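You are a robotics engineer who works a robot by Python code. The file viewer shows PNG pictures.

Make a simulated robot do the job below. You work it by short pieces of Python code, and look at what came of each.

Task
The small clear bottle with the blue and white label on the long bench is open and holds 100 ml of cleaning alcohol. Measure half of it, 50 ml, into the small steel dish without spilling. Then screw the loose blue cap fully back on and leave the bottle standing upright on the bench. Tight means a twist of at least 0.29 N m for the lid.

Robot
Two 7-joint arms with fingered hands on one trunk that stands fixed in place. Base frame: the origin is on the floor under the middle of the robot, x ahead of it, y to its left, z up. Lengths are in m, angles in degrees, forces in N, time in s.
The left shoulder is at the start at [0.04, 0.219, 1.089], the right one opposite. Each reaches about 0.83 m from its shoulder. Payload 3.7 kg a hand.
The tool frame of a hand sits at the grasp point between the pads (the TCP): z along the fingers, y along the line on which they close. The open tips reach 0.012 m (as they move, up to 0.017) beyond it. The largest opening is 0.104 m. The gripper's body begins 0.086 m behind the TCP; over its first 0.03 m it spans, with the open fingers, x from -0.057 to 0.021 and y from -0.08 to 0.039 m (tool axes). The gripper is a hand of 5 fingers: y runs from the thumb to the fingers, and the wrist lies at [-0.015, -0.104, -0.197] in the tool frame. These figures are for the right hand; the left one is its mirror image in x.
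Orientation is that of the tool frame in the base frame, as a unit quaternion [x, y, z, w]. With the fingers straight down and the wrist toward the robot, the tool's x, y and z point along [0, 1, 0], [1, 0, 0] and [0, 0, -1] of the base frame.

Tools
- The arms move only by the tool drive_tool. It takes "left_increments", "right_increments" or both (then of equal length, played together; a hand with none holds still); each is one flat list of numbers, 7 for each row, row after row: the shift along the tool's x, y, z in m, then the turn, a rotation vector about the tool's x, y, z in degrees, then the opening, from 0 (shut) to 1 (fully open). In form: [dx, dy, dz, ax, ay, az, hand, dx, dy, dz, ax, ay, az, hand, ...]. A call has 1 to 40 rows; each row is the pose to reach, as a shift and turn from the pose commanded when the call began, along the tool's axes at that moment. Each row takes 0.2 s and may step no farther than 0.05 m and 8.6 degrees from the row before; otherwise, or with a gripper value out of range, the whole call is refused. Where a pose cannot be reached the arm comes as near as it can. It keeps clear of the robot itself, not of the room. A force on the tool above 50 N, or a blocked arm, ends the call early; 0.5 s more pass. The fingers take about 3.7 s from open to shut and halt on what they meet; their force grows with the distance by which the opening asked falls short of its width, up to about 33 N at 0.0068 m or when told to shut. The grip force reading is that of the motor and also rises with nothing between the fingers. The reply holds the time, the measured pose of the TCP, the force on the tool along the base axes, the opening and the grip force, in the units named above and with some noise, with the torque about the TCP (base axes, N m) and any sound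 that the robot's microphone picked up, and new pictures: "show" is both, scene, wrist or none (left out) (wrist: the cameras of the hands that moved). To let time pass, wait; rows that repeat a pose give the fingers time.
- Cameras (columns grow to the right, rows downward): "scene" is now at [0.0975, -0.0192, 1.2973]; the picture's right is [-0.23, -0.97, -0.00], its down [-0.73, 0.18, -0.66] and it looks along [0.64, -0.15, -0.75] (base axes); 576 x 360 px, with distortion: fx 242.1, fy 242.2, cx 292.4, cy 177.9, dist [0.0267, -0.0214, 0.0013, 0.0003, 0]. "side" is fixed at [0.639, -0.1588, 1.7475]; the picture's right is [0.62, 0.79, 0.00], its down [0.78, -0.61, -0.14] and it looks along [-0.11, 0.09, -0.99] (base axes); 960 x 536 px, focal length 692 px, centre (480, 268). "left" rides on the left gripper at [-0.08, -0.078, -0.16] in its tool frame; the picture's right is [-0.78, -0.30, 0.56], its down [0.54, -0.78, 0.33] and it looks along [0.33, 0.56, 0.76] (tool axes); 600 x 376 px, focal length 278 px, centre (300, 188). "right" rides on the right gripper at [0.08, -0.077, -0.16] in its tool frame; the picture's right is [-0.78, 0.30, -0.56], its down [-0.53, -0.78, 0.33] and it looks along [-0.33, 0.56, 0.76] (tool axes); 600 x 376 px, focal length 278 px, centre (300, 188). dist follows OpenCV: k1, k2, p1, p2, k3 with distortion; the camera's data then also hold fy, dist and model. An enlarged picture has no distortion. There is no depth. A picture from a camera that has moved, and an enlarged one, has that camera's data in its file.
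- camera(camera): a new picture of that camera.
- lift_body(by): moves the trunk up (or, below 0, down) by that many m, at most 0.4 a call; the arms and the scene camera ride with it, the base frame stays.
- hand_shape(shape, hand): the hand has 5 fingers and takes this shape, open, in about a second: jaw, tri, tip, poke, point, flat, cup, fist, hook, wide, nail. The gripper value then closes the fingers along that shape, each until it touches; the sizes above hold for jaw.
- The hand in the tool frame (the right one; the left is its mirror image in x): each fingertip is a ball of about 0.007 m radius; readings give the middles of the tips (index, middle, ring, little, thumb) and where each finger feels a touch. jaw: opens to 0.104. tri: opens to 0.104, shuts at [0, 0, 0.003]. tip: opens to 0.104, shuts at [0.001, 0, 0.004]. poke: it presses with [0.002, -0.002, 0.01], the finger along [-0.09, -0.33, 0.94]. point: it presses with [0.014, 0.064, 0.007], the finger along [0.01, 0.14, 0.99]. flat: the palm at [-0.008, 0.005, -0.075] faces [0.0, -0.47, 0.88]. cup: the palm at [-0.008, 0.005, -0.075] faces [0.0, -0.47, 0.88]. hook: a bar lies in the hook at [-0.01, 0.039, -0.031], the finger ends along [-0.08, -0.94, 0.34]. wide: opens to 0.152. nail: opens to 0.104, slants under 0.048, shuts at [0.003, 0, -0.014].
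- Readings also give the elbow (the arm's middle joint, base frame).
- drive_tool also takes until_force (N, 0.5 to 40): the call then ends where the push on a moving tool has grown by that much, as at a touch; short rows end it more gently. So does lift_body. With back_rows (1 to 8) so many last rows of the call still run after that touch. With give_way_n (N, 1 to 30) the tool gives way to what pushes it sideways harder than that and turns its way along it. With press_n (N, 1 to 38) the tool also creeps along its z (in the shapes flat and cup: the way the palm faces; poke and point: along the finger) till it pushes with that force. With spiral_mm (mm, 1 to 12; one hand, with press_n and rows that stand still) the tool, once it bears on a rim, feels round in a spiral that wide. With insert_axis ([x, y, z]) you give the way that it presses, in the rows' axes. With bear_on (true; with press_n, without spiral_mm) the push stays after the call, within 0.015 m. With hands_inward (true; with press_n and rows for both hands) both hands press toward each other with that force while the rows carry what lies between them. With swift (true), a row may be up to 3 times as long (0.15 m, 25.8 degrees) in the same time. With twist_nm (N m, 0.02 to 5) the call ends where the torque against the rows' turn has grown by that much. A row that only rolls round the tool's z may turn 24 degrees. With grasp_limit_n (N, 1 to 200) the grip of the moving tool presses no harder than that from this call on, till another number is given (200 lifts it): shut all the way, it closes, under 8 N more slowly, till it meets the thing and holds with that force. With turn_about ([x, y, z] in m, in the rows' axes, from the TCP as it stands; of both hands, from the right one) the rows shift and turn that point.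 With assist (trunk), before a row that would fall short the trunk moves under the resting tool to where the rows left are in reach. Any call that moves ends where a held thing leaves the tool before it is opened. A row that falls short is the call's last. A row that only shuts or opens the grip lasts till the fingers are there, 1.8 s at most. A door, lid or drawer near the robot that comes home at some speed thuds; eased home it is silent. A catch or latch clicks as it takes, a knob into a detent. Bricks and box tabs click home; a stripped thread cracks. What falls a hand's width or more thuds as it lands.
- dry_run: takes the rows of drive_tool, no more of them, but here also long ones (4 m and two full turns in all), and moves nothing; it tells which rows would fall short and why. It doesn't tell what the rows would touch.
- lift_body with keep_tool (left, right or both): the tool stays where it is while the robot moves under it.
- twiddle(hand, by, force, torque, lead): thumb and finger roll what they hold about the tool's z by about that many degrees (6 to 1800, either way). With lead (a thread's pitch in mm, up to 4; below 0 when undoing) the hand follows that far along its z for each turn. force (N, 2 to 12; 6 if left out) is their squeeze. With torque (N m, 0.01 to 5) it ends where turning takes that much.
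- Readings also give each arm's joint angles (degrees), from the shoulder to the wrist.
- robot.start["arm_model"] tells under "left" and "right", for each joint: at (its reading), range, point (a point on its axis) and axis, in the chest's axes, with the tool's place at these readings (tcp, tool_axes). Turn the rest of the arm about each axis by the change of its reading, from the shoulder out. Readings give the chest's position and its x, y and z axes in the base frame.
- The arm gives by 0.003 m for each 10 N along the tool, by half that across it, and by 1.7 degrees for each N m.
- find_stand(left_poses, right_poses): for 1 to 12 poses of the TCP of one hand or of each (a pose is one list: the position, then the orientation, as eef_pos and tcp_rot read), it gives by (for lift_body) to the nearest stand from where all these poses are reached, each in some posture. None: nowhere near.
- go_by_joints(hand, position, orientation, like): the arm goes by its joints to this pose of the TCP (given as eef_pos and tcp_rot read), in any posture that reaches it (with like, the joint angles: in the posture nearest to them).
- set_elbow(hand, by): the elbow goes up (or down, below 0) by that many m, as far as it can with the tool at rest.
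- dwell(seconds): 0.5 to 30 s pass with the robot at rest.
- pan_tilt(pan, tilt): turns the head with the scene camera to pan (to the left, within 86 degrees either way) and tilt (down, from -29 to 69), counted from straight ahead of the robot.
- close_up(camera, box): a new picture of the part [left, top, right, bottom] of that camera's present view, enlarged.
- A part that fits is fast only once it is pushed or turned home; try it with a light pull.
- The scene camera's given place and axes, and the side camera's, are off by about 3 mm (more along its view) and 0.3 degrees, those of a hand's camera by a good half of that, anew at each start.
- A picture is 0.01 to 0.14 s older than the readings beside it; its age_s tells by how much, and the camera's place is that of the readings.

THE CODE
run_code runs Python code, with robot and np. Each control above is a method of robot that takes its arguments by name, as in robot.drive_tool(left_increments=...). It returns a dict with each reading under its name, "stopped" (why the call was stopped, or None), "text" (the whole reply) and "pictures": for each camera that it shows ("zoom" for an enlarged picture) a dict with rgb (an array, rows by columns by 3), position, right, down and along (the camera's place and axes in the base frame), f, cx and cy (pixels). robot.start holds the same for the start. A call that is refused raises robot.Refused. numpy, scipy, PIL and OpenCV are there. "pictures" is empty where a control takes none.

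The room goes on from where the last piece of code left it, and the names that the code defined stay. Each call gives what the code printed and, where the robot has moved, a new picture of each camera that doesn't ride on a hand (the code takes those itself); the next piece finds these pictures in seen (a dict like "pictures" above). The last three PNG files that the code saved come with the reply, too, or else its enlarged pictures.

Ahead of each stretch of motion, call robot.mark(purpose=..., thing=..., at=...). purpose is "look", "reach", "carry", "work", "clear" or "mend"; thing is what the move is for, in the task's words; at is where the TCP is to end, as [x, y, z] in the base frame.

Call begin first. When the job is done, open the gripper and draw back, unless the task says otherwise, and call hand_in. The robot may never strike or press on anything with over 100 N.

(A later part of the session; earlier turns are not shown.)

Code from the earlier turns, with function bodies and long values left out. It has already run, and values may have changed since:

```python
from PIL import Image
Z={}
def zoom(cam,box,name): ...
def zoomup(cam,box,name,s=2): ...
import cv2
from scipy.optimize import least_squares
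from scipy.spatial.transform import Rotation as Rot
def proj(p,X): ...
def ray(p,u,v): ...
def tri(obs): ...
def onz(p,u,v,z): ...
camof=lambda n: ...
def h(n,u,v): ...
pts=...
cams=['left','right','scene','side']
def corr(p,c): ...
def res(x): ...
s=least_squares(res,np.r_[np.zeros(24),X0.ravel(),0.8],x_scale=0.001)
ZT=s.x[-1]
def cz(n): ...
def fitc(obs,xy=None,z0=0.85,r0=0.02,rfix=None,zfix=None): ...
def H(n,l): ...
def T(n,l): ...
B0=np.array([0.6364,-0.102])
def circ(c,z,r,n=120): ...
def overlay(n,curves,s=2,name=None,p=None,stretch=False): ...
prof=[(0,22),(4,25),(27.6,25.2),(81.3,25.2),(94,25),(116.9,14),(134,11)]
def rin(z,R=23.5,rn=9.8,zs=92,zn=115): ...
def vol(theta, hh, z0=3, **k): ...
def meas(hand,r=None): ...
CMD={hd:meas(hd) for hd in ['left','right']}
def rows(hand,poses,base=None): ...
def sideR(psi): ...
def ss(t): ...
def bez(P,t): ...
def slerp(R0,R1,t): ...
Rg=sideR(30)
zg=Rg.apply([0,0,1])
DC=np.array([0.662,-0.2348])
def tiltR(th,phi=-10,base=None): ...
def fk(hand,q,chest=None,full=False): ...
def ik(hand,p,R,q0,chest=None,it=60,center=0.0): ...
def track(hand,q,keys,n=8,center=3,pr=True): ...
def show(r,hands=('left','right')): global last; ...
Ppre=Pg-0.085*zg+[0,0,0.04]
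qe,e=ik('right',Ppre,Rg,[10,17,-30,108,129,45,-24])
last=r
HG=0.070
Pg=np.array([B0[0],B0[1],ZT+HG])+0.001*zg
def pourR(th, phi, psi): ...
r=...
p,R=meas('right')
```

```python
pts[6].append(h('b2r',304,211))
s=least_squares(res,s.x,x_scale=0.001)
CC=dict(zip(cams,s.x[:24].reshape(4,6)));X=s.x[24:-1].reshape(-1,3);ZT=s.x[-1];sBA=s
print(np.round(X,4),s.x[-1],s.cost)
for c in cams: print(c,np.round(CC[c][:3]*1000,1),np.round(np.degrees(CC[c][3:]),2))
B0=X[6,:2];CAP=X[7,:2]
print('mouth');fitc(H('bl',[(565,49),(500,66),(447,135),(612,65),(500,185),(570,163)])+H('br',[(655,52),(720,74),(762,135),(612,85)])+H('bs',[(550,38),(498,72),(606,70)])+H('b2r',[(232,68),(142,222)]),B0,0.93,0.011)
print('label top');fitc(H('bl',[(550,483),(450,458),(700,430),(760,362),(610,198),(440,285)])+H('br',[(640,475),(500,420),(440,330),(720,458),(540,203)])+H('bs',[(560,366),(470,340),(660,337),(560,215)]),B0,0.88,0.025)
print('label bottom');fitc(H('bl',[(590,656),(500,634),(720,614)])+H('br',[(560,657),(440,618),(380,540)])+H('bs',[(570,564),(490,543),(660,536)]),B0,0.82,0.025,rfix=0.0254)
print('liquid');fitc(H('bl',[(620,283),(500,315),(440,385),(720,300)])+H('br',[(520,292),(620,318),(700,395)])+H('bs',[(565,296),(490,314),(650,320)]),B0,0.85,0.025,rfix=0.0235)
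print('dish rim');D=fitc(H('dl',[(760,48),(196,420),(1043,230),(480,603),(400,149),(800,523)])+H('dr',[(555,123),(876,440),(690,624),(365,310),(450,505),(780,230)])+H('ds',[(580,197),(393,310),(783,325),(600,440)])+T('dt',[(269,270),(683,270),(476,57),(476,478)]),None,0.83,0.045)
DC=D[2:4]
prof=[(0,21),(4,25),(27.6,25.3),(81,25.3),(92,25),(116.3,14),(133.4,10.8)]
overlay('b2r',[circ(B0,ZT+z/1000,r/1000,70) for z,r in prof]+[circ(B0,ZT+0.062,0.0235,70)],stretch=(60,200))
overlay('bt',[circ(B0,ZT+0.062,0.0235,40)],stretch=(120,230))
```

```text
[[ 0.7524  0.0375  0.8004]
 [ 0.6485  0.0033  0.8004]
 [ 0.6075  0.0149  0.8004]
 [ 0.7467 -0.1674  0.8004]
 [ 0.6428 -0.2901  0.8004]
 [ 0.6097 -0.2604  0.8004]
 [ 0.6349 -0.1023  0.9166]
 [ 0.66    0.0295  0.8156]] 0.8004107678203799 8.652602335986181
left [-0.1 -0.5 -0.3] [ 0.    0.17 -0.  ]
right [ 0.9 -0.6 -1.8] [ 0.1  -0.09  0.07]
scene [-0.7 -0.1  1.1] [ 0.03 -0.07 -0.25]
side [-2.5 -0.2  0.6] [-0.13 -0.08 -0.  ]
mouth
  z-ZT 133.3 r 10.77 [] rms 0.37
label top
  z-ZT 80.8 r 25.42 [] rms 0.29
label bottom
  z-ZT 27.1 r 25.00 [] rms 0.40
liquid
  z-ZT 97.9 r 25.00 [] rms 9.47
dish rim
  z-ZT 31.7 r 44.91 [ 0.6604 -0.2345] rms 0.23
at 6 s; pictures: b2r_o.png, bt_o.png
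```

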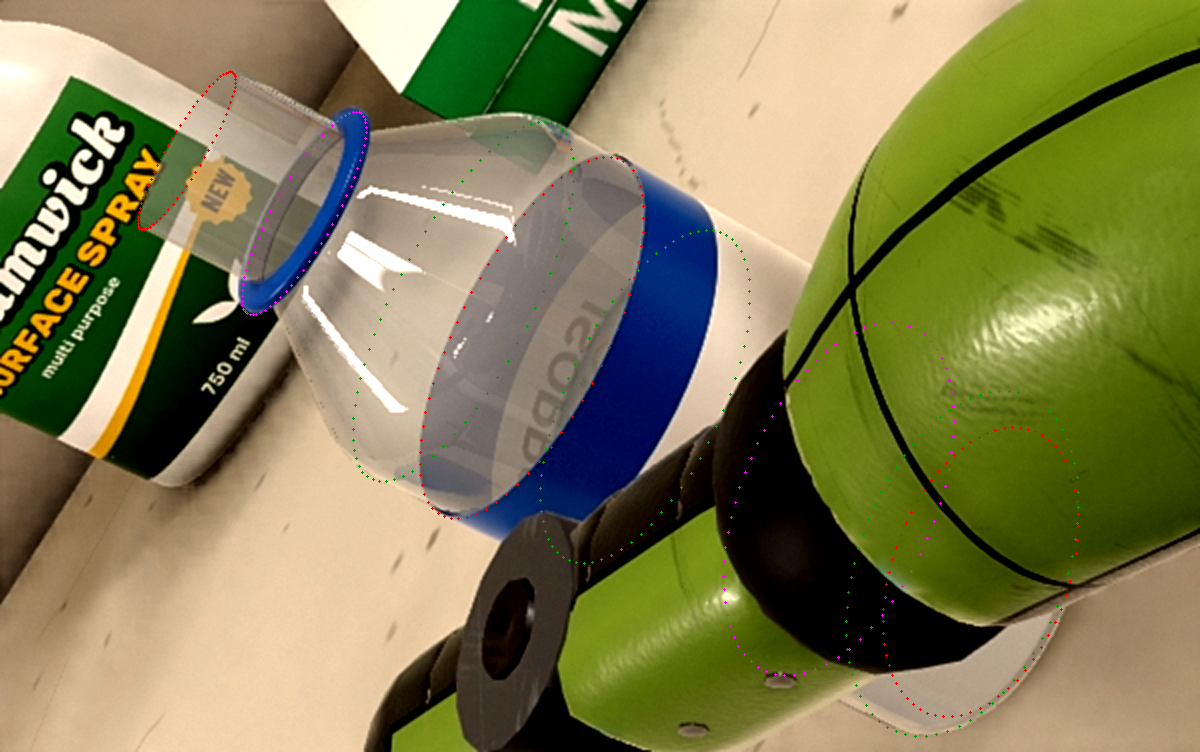

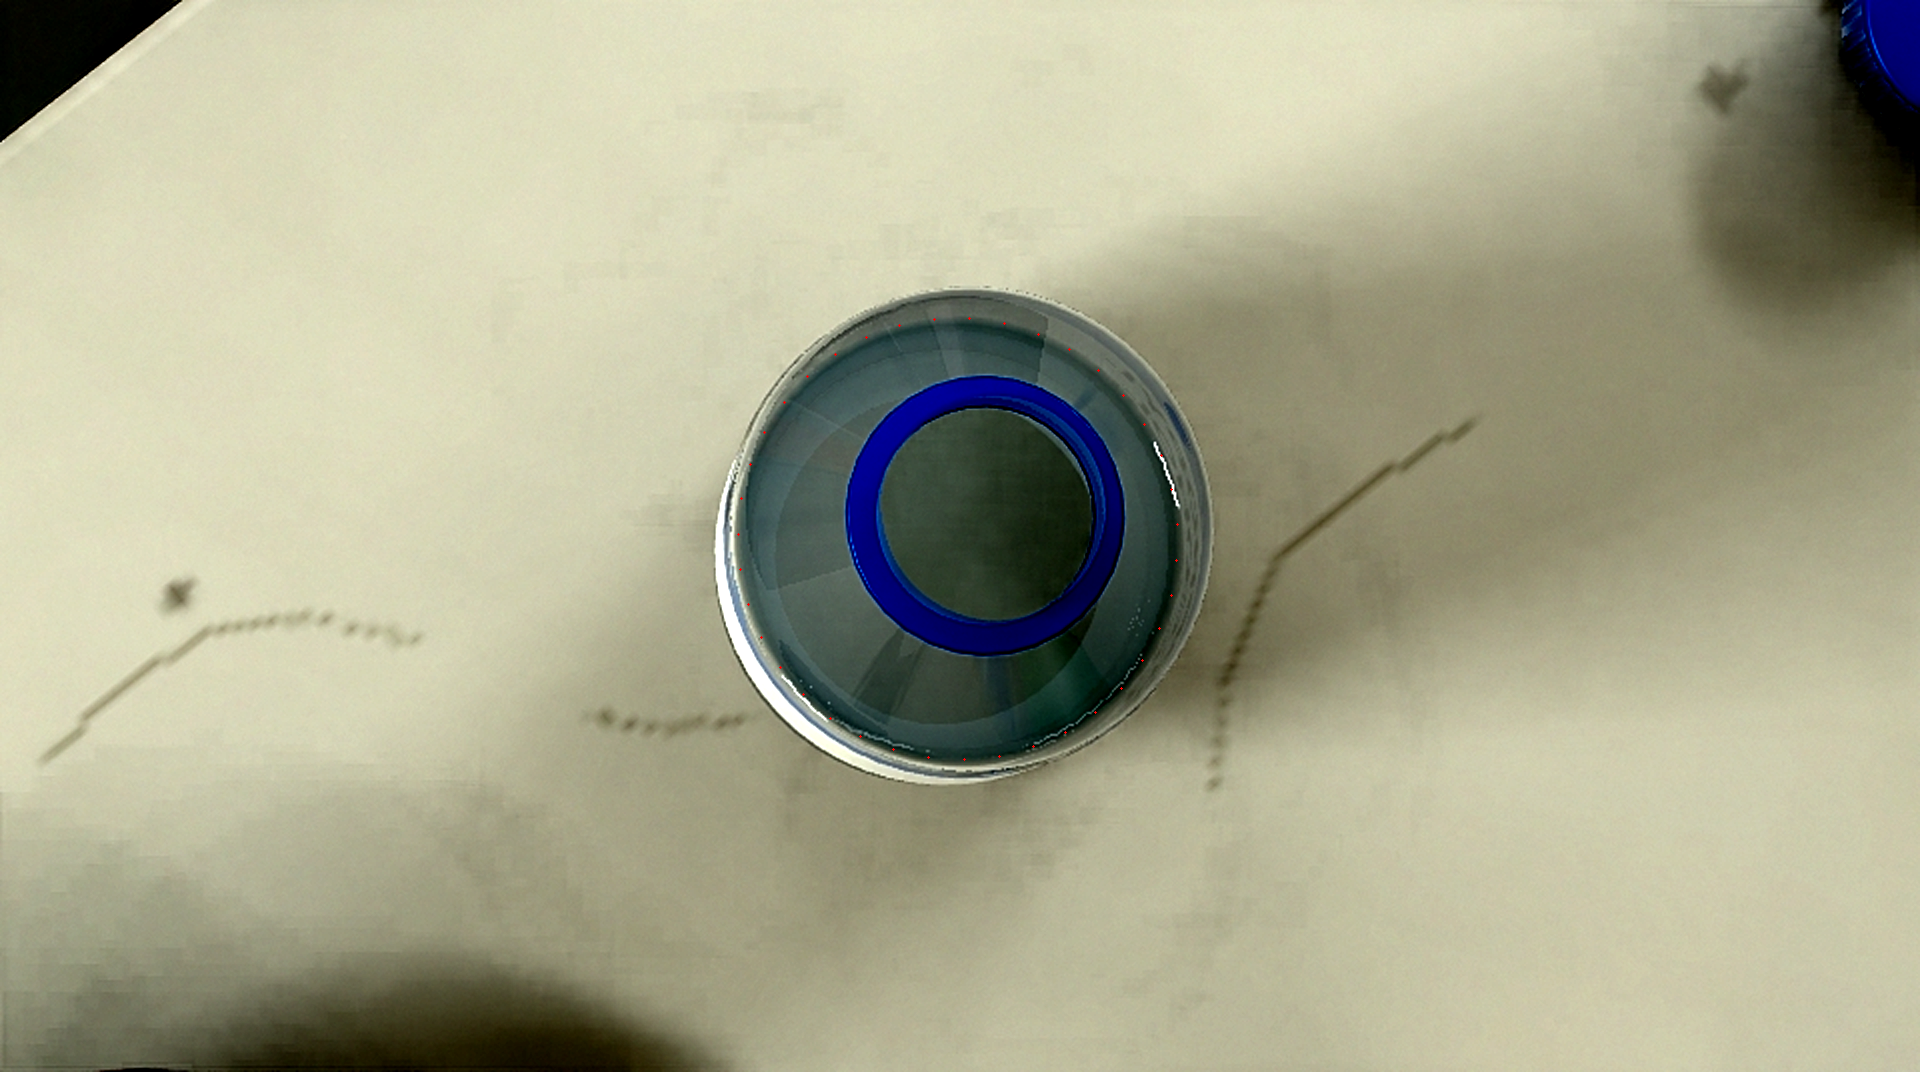

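```python
def drive(hand,poses,**k):
    r=robot.drive_tool(**{hand+'_increments':rows(hand,poses)},**k)
    show(r,[hand])
    CMD[hand]=(np.array(poses[-1][0]),poses[-1][1]) if not r['stopped'] else meas(hand)
    return r
L=lambda v:[round(float(x),4) for x in v]
HG=0.069
Pg=np.array([B0[0],B0[1],ZT+HG])
p0,_=CMD['right'];N=10
robot.mark(purpose='reach',thing='small clear bottle',at=L(Pg))
r=drive('right',[(bez([p0,Pg-0.045*zg,Pg],ss(i/N)),Rg,1-0.32*i/N) for i in range(1,N+1)])
print(r['right_fingertips'])
zoom('side',[410,255,610,400],'h3t')
zoomup('right',[150,130,400,340],'h3r')
```

```text
t 8.4 stopped None
right [0.6355, -0.1022, 0.8686] [0.684, 0.182, 0.682, -0.185] F [1.0, -0.4, -0.2] T [0.02, -0.04, -0.02] w 0.0708 gf 0.1 q [82.5, 23.0, -125.5, 92.6, -15.3, -84.1, -141.9]
  right joints allow a turn about the tool's z of [110.0, -60.0]
[[0.0063, 0.042, 0.0041], [-0.0112, 0.0433, 0.004], [-0.0269, 0.0433, 0.0], [-0.0421, 0.0441, -0.0122], [0.0, -0.0426, 0.0029]]
h3t (536, 960, 3) 2559.2 369.1 48.1
h3r (376, 600, 3) 497.2 344.8 103.8
at 8 s; pictures: scene, side, h3t.png, h3r.png
```

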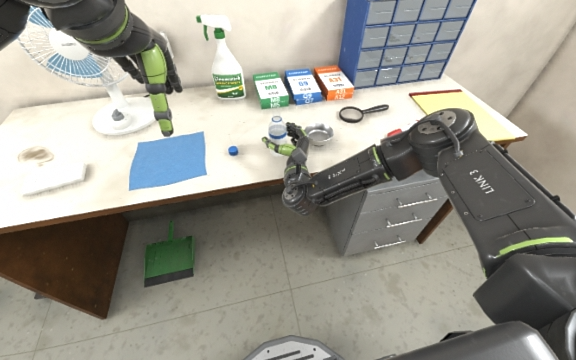

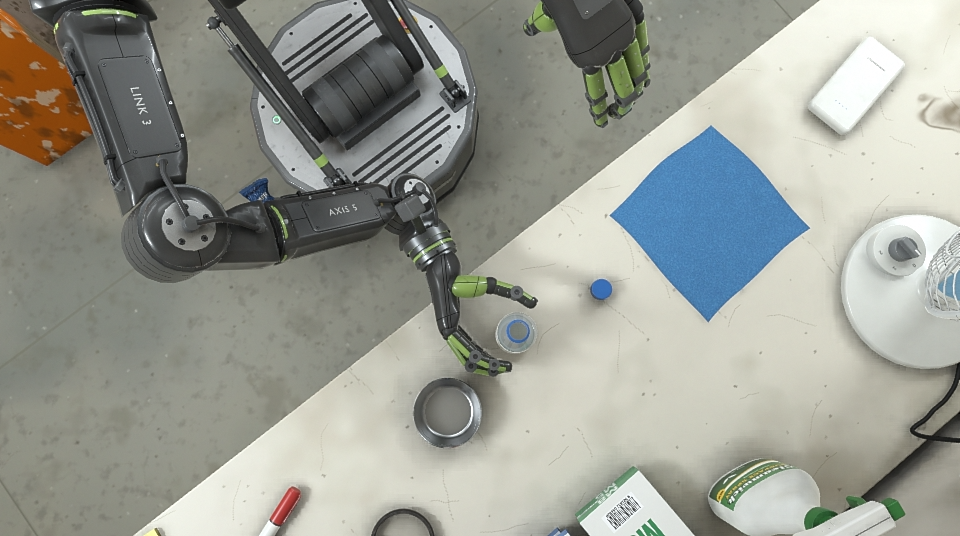

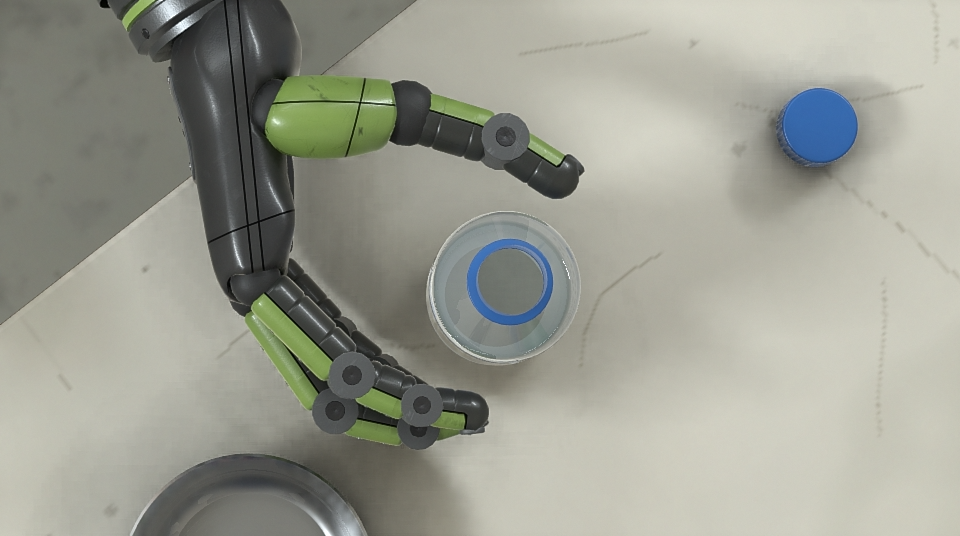

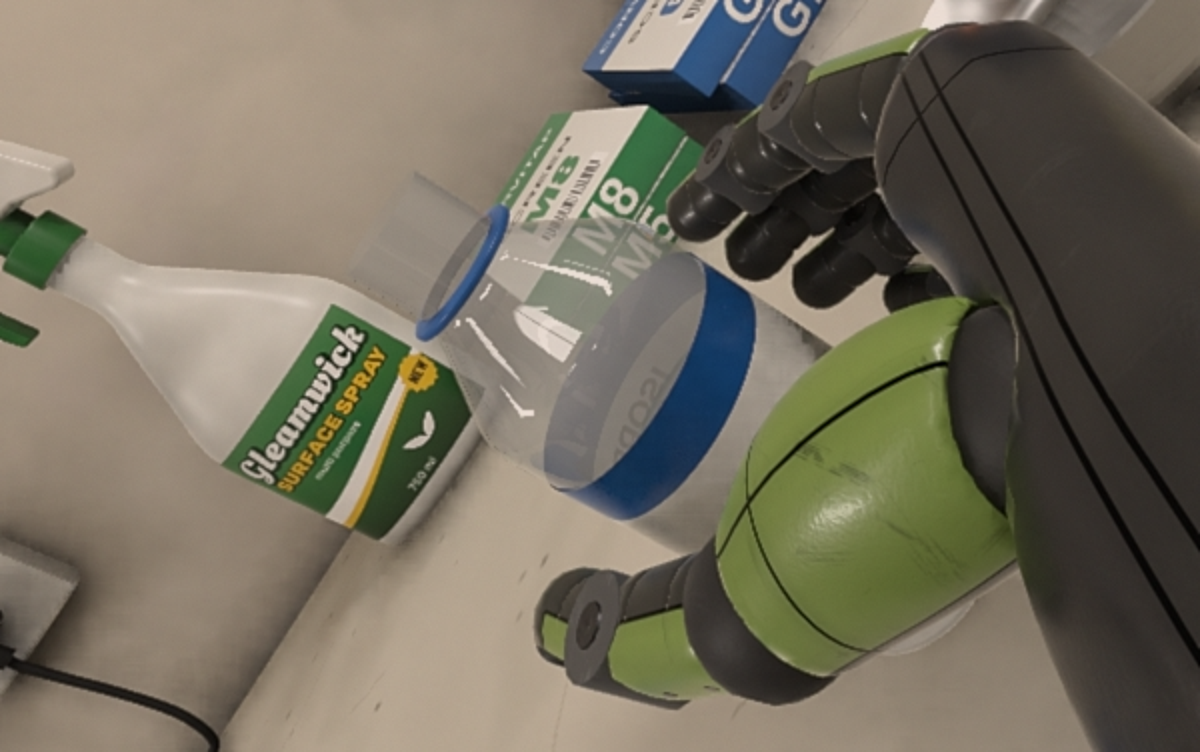

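```python
zoom('right',[205,160,345,265],'g0r')
r=drive('right',[(Pg,Rg,0.0)],grasp_limit_n=16)
print(r['text'])
zoom('right',[205,160,345,265],'g1r')
overlay('g0r',[circ(B0,ZT+z/1000,r/1000,70) for z,r in prof[3:]])
overlay('g1r',[circ(B0,ZT+z/1000,r/1000,70) for z,r in prof[3:]])
zoom('side',[436,288,596,378],'g1t')
```

```text
g0r (376, 600, 3) 994.4 389.5 100.3
t 10.3 stopped None
right [0.6362, -0.1031, 0.8691] [0.684, 0.182, 0.682, -0.185] F [0.6, -1.2, -0.2] T [-0.04, -0.03, 0.0] w 0.0413 gf 16.3 q [82.5, 23.1, -125.5, 92.8, -15.3, -84.2, -142.0]
  left_mean force [-0.06, 0.17, -0.19]
  right_mean force [0.01, -0.15, 0.2]
  right_touch [[0.0062, 0.0229, 0.0034], [-0.0111, 0.0226, 0.0035], [-0.0286, 0.0224, 0.0003], [-0.0415, 0.02, -0.0095], [0.0004, -0.0243, 0.0026]]
  right joints allow a turn about the tool's z of [110.0, -60.0]
time: 10.3
left_eef_pos: [0.4638, 0.0886, 1.0876]
left_tcp_rot: [0.706, 0.708, 0.0, 0.0]
left_wrist_force: [1.3, 0.1, 0.0]
left_mean force: [-0.06, 0.17, -0.19]
left_wrist_torque: [0.01, 0.0, 0.01]
left_grip_width: 0.1037
left_gripper_force: 0.0
left_shape: jaw
left_fingertips: [[-0.0061, 0.0578, 0.0037], [0.0113, 0.0589, 0.0043], [0.0276, 0.0599, -0.0004], [0.0433, 0.0565, -0.0192], [0.0001, -0.0586, 0.002]]
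left_joint angles: [104.7, 31.2, -68.9, 108.2, 74.3, -104.1, 71.5]
left_elbow: [0.3114, 0.3686, 1.1671]
right_eef_pos: [0.6362, -0.1031, 0.8691]
right_tcp_rot: [0.684, 0.182, 0.682, -0.185]
right_wrist_force: [0.6, -1.2, -0.2]
right_mean force: [0.01, -0.15, 0.2]
right_wrist_torque: [-0.04, -0.03, 0.0]
right_grip_width: 0.0413
right_gripper_force: 16.3
right_shape: jaw
right_fingertips: [[0.0064, 0.027, 0.0027], [-0.0105, 0.0266, 0.0046], [-0.0279, 0.0274, 0.0004], [-0.0439, 0.0243, -0.012], [0.0006, -0.0296, 0.0038]]
right_touch: [[0.0062, 0.0229, 0.0034], [-0.0111, 0.0226, 0.0035], [-0.0286, 0.0224, 0.0003], [-0.0415, 0.02, -0.0095], [0.0004, -0.0243, 0.0026]]
right_joint angles: [82.5, 23.1, -125.5, 92.8, -15.3, -84.2, -142.0]
right_elbow: [0.3345, -0.3272, 1.0373]
right joints allow a turn about the tool's z of: [110.0, -60.0]
trunk travel left (down, up): [-0.326, 0.145]
chest position: [0.0031, -0.0012, 1.0875]
chest axes: [[1.0, 0.0, -0.0023], [0.0, 1.0, 0.0], [0.0023, 0.0, 1.0]]
head pan, tilt: [-13.5, 48.7]
g1r (376, 600, 3) 994.4 389.5 100.3
g1t (536, 960, 3) 4123.2 265.6 -119.1
at 10 s; pictures: scene, side, g0r_o.png, g1r_o.png, g1t.png
```

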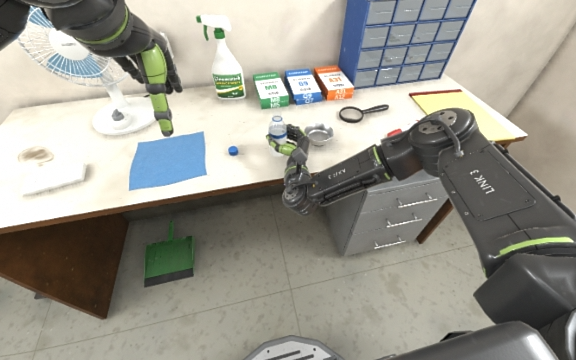

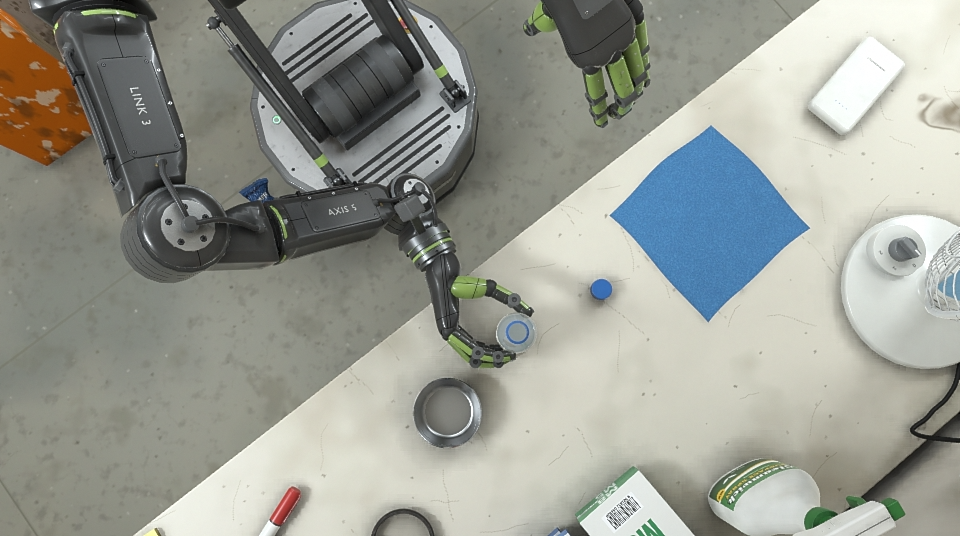

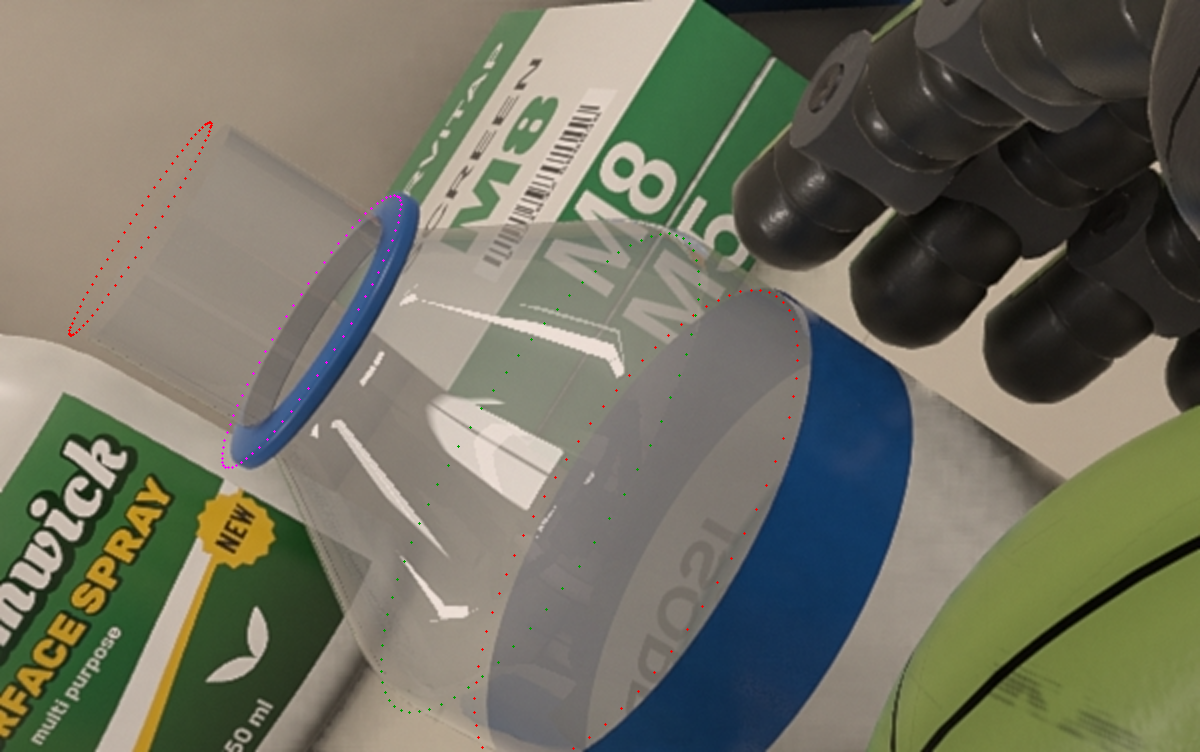

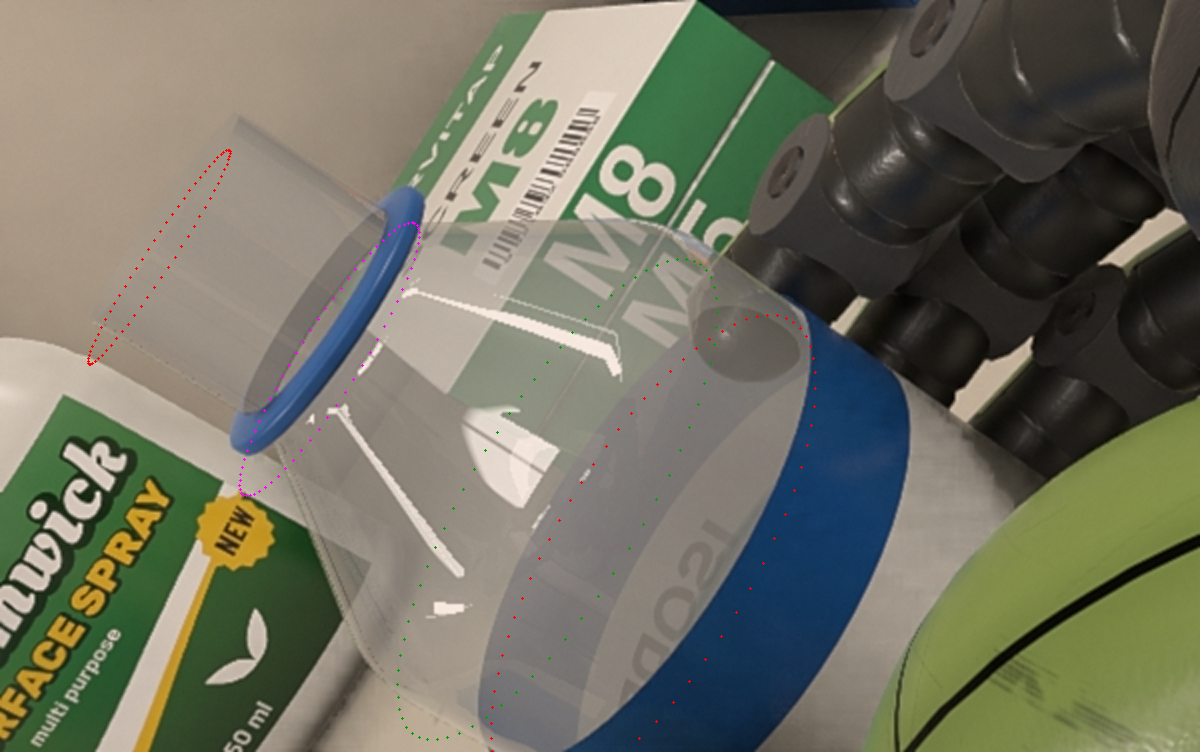

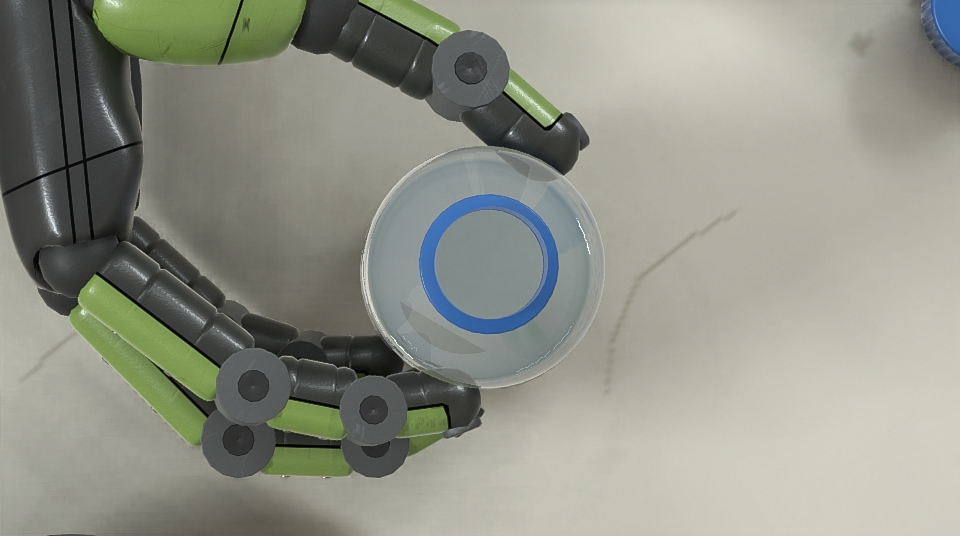

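```python
PHI,PSI=24,16
U=np.array([np.sin(np.radians(PHI)),-np.cos(np.radians(PHI)),0])
LIP=np.array([0.1333-HG,0.011,0])
HP=np.array([[x,y,z] for x in np.linspace(-0.058,0.02,9) for y,z in [(0.052,-0.007),(0.062,-0.035),(0.044,-0.085),(0.036,0.011)]]+[[x,0.0255*np.cos(a),0.0255*np.sin(a)] for x in np.linspace(-HG,0.023,6) for a in np.linspace(0,6.28,12)])
def clear(p,R):
    W=p+R.apply(HP);rr=np.linalg.norm(W[:,:2]-DC,axis=1)
    d=np.hypot(np.maximum(rr-0.045,0),np.maximum(W[:,2]-ZT-0.032,0))
    return round((W[:,2].min()-ZT)*1000),round(d.min()*1000)
def pourpose(th):
    R=pourR(th,PHI,PSI)
    hh=0.013-(R.apply(HP-LIP)[:,2]).min()
    lip=np.r_[DC,ZT+hh]-U*0.015
    return lip-R.apply(LIP),R
P68,R68=pourpose(68)
N=26;carry=[]
for i in range(1,N+1):
    t=ss(i/N);tr=ss(np.clip((i-3)/(N-3),0,1))
    p=bez([Pg,Pg+[0,0,0.06],P68+[0,0,0.03]-U*0.02,P68],t)
    R=pourR(68*tr,PHI,30+(PSI-30)*tr);carry.append((p,R,0.0))
    lp=p+R.apply(LIP)
    print(i,round(68*tr),p.round(3),clear(p,R),'lip',round(np.linalg.norm(lp[:2]-DC)*1000),round((lp[2]-ZT)*1000))
for th in [75,81,85,88,92]:
    p,R=pourpose(th);print(th,clear(p,R),round((p+R.apply(LIP))[2]-ZT,3))
print(robot.dry_run(right_increments=rows('right',carry+[(*pourpose(t),0) for t in [75,82,90,97]]))['text'])
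```

```text
1 0 [ 0.635 -0.102  0.87 ] (1, 21) lip 124 134
2 0 [ 0.635 -0.102  0.872] (3, 21) lip 124 136
3 0 [ 0.635 -0.102  0.876] (6, 21) lip 124 140
4 0 [ 0.635 -0.103  0.88 ] (10, 21) lip 123 144
5 1 [ 0.635 -0.103  0.885] (15, 21) lip 122 148
6 3 [ 0.634 -0.104  0.89 ] (19, 23) lip 119 153
7 5 [ 0.634 -0.106  0.895] (23, 24) lip 115 158
8 8 [ 0.633 -0.108  0.9  ] (27, 26) lip 110 161
9 11 [ 0.633 -0.11   0.904] (31, 29) lip 104 164
10 15 [ 0.632 -0.114  0.907] (34, 31) lip 98 166
11 19 [ 0.631 -0.117  0.91 ] (34, 33) lip 90 167
12 23 [ 0.63  -0.121  0.912] (33, 35) lip 83 166
13 27 [ 0.629 -0.125  0.912] (32, 36) lip 75 164
14 32 [ 0.629 -0.13   0.912] (30, 37) lip 67 161
15 36 [ 0.628 -0.134  0.911] (28, 37) lip 59 156
16 41 [ 0.627 -0.139  0.909] (26, 37) lip 51 151
17 45 [ 0.627 -0.143  0.907] (23, 35) lip 44 145
18 49 [ 0.627 -0.147  0.904] (21, 33) lip 38 138
19 53 [ 0.627 -0.15   0.902] (19, 30) lip 33 131
20 57 [ 0.628 -0.153  0.899] (18, 28) lip 28 125
21 60 [ 0.628 -0.156  0.896] (16, 24) lip 24 118
22 63 [ 0.628 -0.158  0.893] (15, 21) lip 21 113
23 65 [ 0.629 -0.16   0.891] (14, 18) lip 18 108
24 67 [ 0.629 -0.161  0.889] (13, 16) lip 16 104
25 68 [ 0.63  -0.162  0.888] (13, 14) lip 15 102
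26 68 [ 0.63  -0.162  0.888] (13, 14) lip 15 101
75 (13, 8) 0.089
81 (13, 9) 0.077
85 (13, 12) 0.069
88 (13, 14) 0.063
92 (13, 16) 0.057
every row is in reach
right fingertips at the last pose, as now bent (base frame): [[0.632, -0.165, 0.844], [0.625, -0.15, 0.846], [0.614, -0.136, 0.848], [0.598, -0.128, 0.855], [0.639, -0.164, 0.901]]
at 10 s; pictures: scene, side
```

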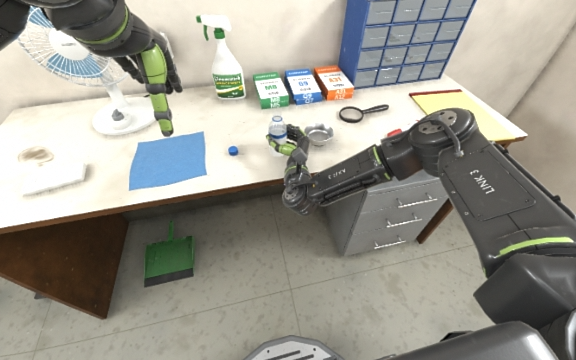

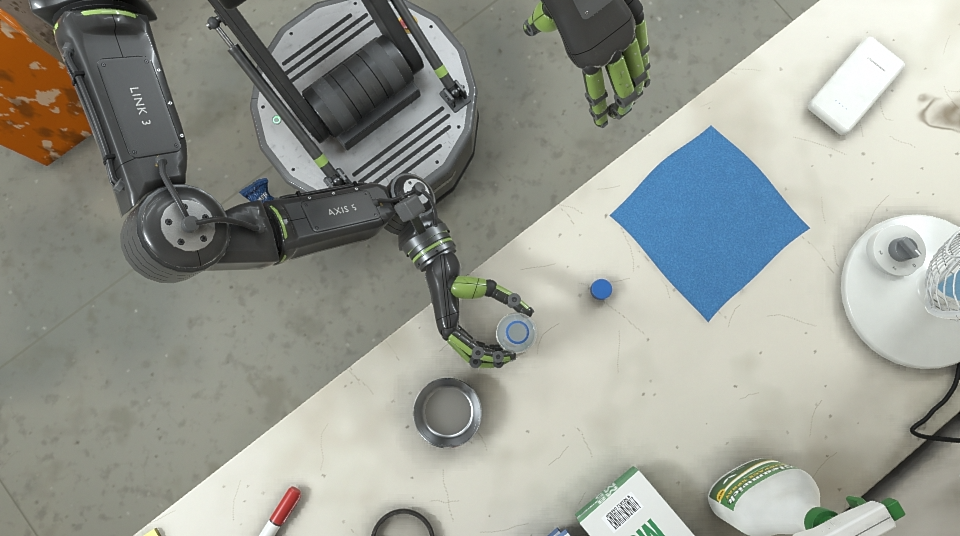

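```python
robot.mark(purpose='carry',thing='small clear bottle',at=L(P68))
r=drive('right',carry,grasp_limit_n=16)
print(r['right_fingertips'])
def zoomat(cam,X,w,name,s=2):
    p=robot.camera(camera=cam)['pictures'][cam];u,v=proj(p,X)[0];Hh,W=p['rgb'].shape[:2];hh=w*Hh/W
    u=np.clip(u,w/2,W-w/2);v=np.clip(v,hh/2,Hh-hh/2)
    return zoomup(cam,[int(u-w/2),int(v-hh/2),int(u+w/2),int(v+hh/2)],name,1 if cam=='side' else s)
p,R=meas('right');lip=p+R.apply(LIP)
zoomat('side',p+R.apply([0.02,0,0]),240,'p0t')
zoomat('scene',p+[0,-0.02,-0.02],96,'p0s')
zoomat('right',lip+[0,0,-0.02],330,'p0r')
```

```text
t 15.8 stopped None
right [0.6299, -0.162, 0.888] [0.69, -0.299, 0.47, -0.462] F [0.4, -0.3, -1.8] T [-0.03, -0.02, 0.0] w 0.0408 gf 15.7 q [86.0, 43.0, -100.4, 103.8, 35.0, -58.3, -132.0]
  right_touch [[0.006, 0.0232, 0.0029], [-0.0104, 0.0225, 0.0041], [-0.0283, 0.0212, -0.0001], [-0.0423, 0.0194, -0.0102], [0.0002, -0.0264, 0.0034]]
  right joints allow a turn about the tool's z of [240.0, -120.0]
[[0.0064, 0.027, 0.0027], [-0.0105, 0.0266, 0.0046], [-0.0279, 0.0274, 0.0004], [-0.0415, 0.0243, -0.0116], [0.0006, -0.0296, 0.0038]]
p0t (536, 960, 3) 2769.3 536.0 -156.0
p0s (358, 576, 3) 1449.1 218.7 465.3
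p0r (376, 600, 3) 504.4 407.2 230.7
at 17 s; pictures: scene, side, p0t.png, p0s.png, p0r.png
```

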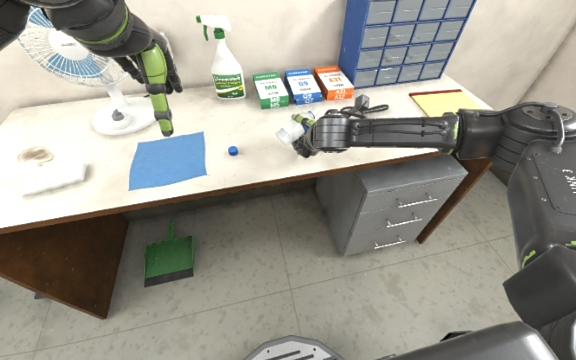

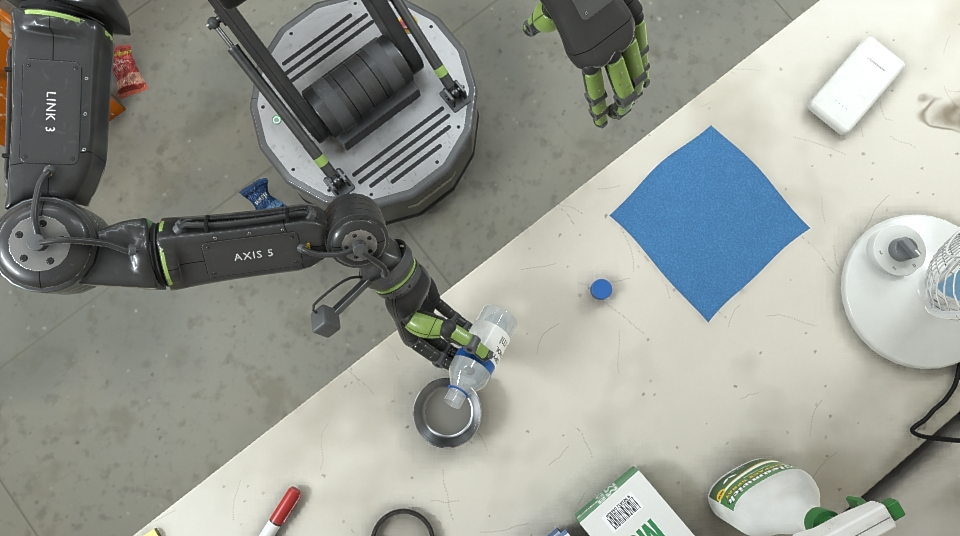

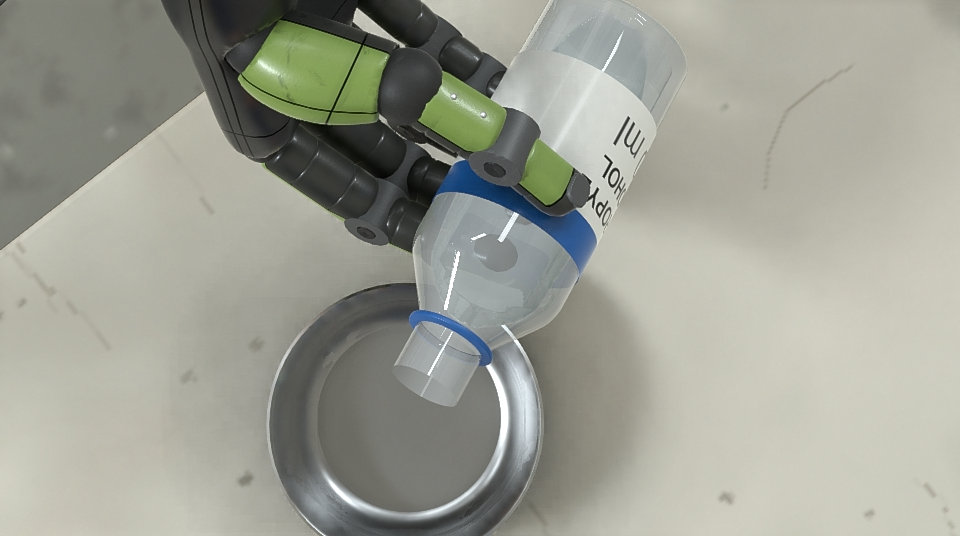

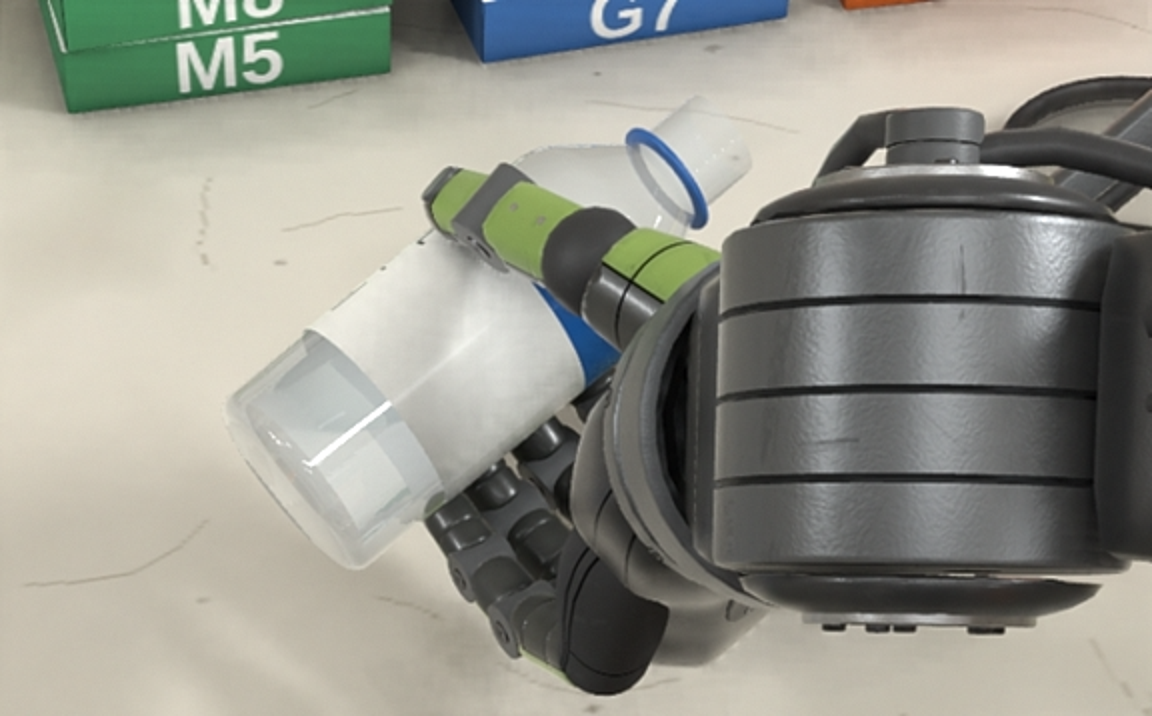

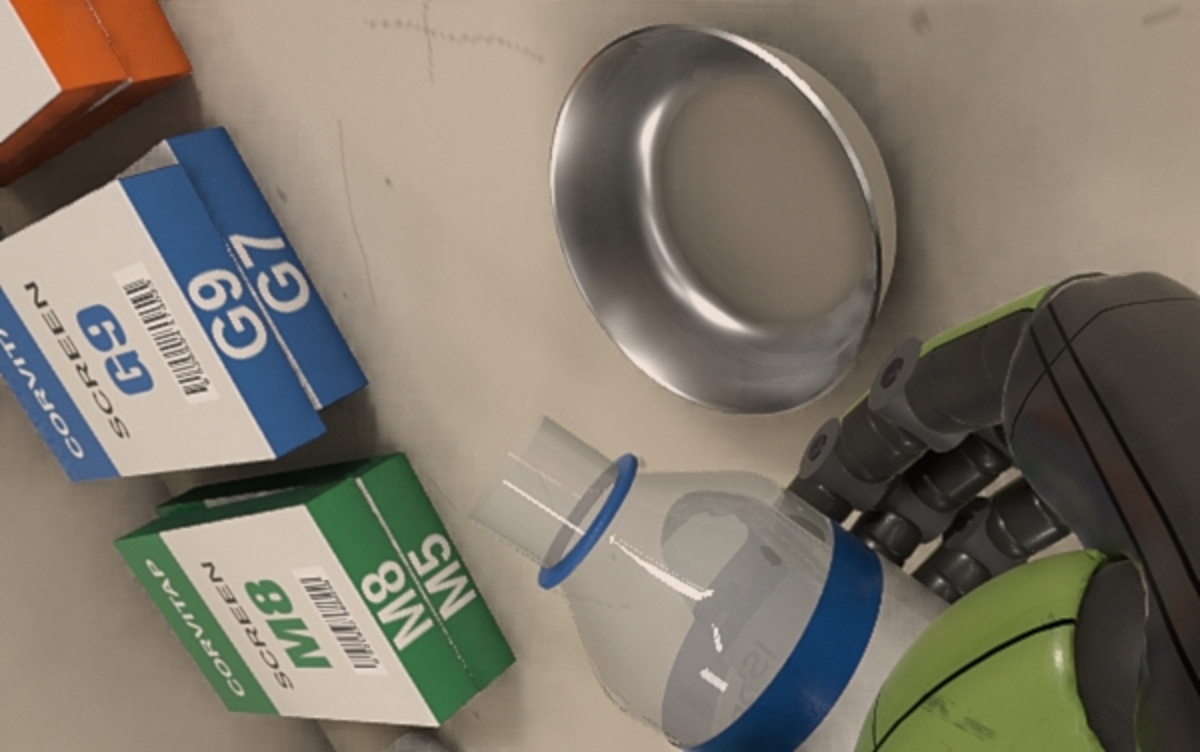

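```python
zoomup('right',[205,160,345,265],'g2r')
zoomat('left',p,130,'p0l')
zoomat('right',np.r_[DC,ZT+0.02],190,'d0r')
```

```text
g2r (376, 600, 3) 994.4 389.5 100.3
p0l (376, 600, 3) 1281.6 -636.9 776.5
d0r (376, 600, 3) 876.9 375.8 398.0
at 17 s; pictures: g2r.png, p0l.png, d0r.png
```

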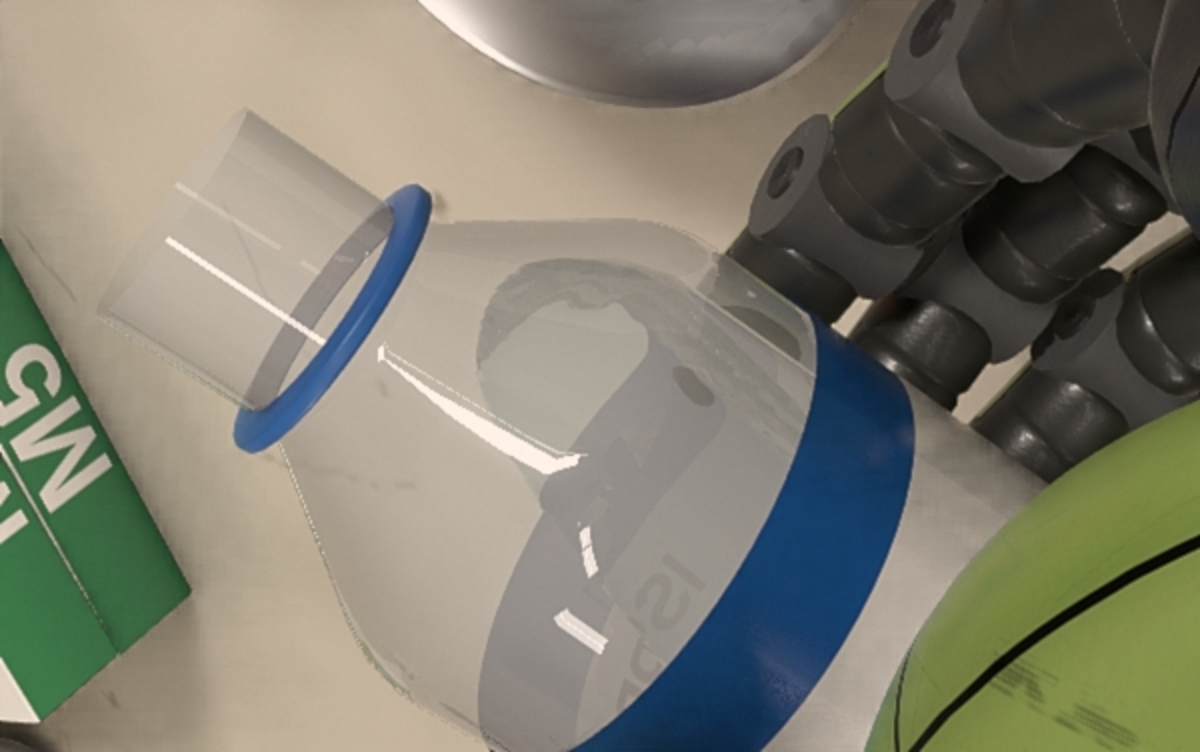

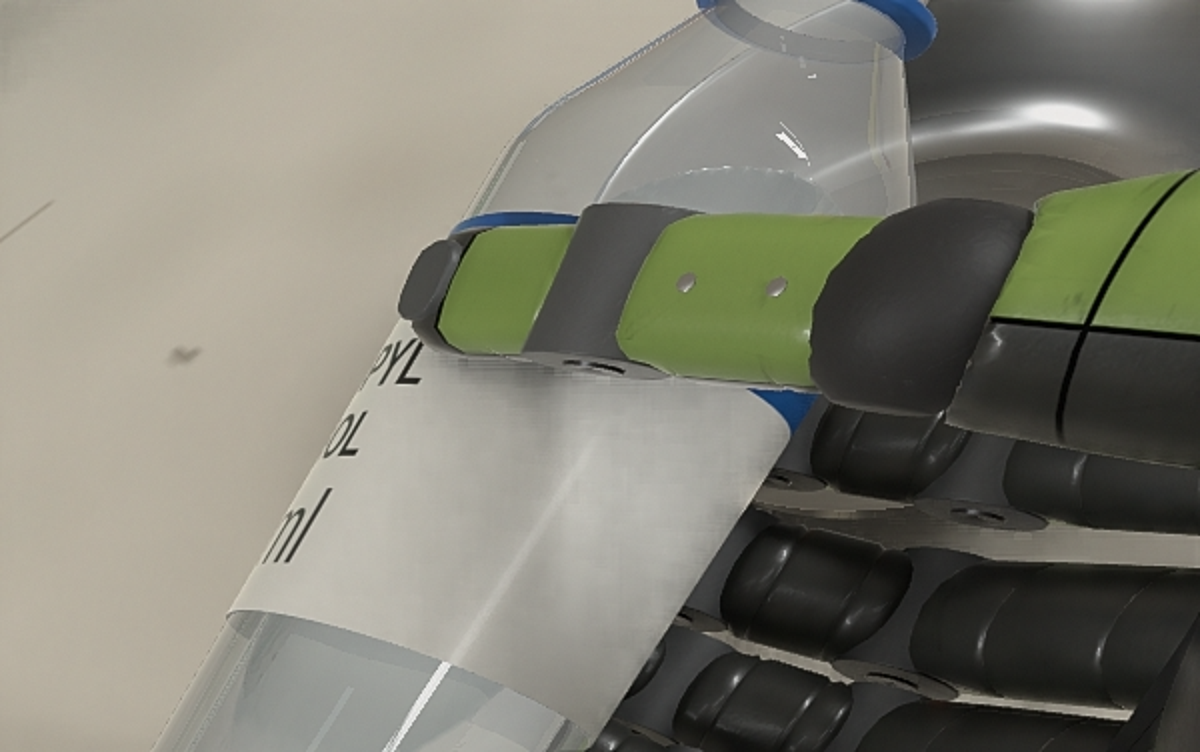

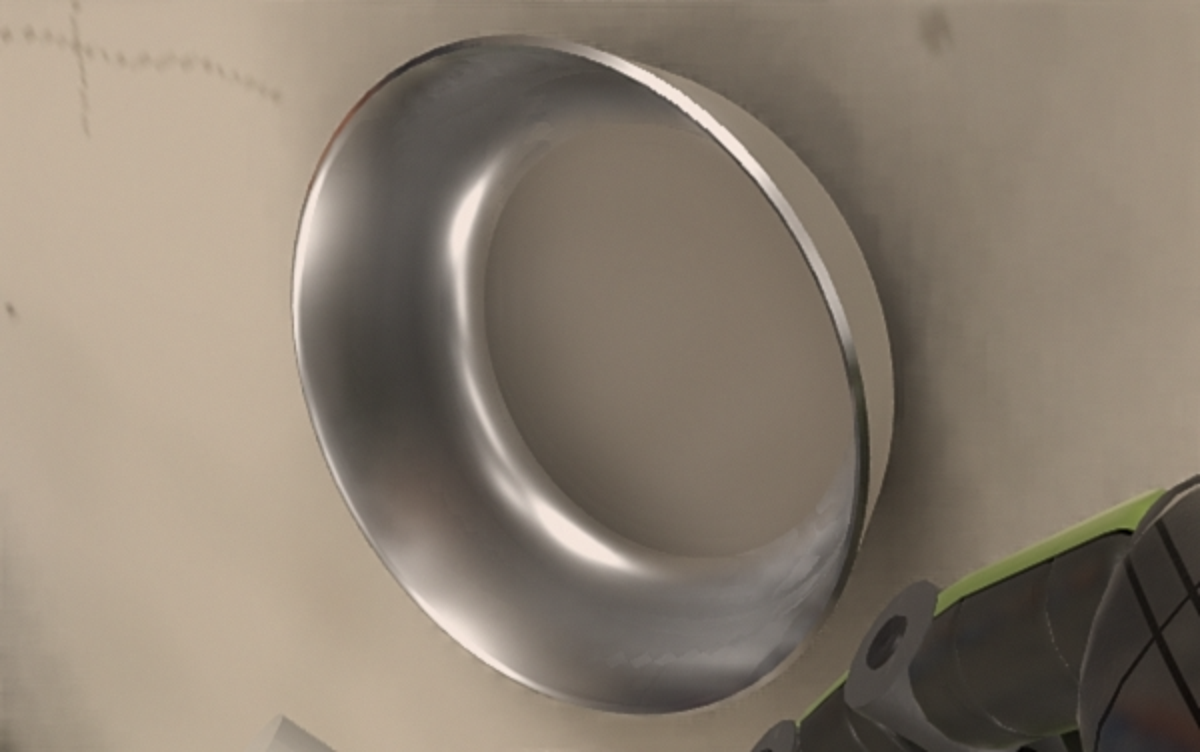

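```python
def blue(p):
    a=p['rgb'].astype(float);return (a[...,2]-a[...,0])/(a.sum(-1)+1)
from scipy import ndimage as ndi
def bluecont(p,thr=0.17):
    b=cv2.resize(blue(p),None,fx=4,fy=4,interpolation=cv2.INTER_LINEAR)
    cs,_=cv2.findContours((b>thr).astype(np.uint8),cv2.RETR_LIST,cv2.CHAIN_APPROX_NONE)
    return [(c[:,0]+0.5)/4 for c in cs if len(c)>200]
# camera in the tool frame
def intool(p,pos,R):
    q=dict(p);Ri=R.inv();q['position']=Ri.apply(p['position']-pos)
    for k in ['right','down','along']: q[k]=Ri.apply(p[k])
    return q
for n,(pp,RR) in [('g0r',(Pg,Rg)),('g1r',(Pg,Rg)),('h3r',(Pg,Rg)),('g2r',(P68,R68)),('p0r',(P68,R68)),('d0r',(P68,R68)),('b2r',(Ppre,Rg))]:
    q=intool(Z[n],pp,RR);print(n,q['position'].round(4),q['right'].round(4),q['along'].round(4))
```

```text
g0r [ 0.0802 -0.0769 -0.1595] [-0.776   0.2927 -0.5587] [-0.3387  0.5539  0.7606]
g1r [ 0.0825 -0.0754 -0.1596] [-0.7762  0.2941 -0.5578] [-0.3372  0.5539  0.7612]
h3r [ 0.0802 -0.0769 -0.1595] [-0.776   0.2927 -0.5587] [-0.3387  0.5539  0.7606]
g2r [ 0.0818 -0.078  -0.1598] [-0.7736  0.2957 -0.5604] [-0.337  0.557  0.759]
p0r [ 0.0818 -0.078  -0.1598] [-0.7736  0.2957 -0.5604] [-0.337  0.557  0.759]
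d0r [ 0.0818 -0.078  -0.1598] [-0.7736  0.2957 -0.5604] [-0.337  0.557  0.759]
b2r [ 0.08   -0.0778 -0.1603] [-0.7779  0.2915 -0.5566] [-0.3364  0.5549  0.7609]
at 17 s; pictures: none, as the robot has not moved
```

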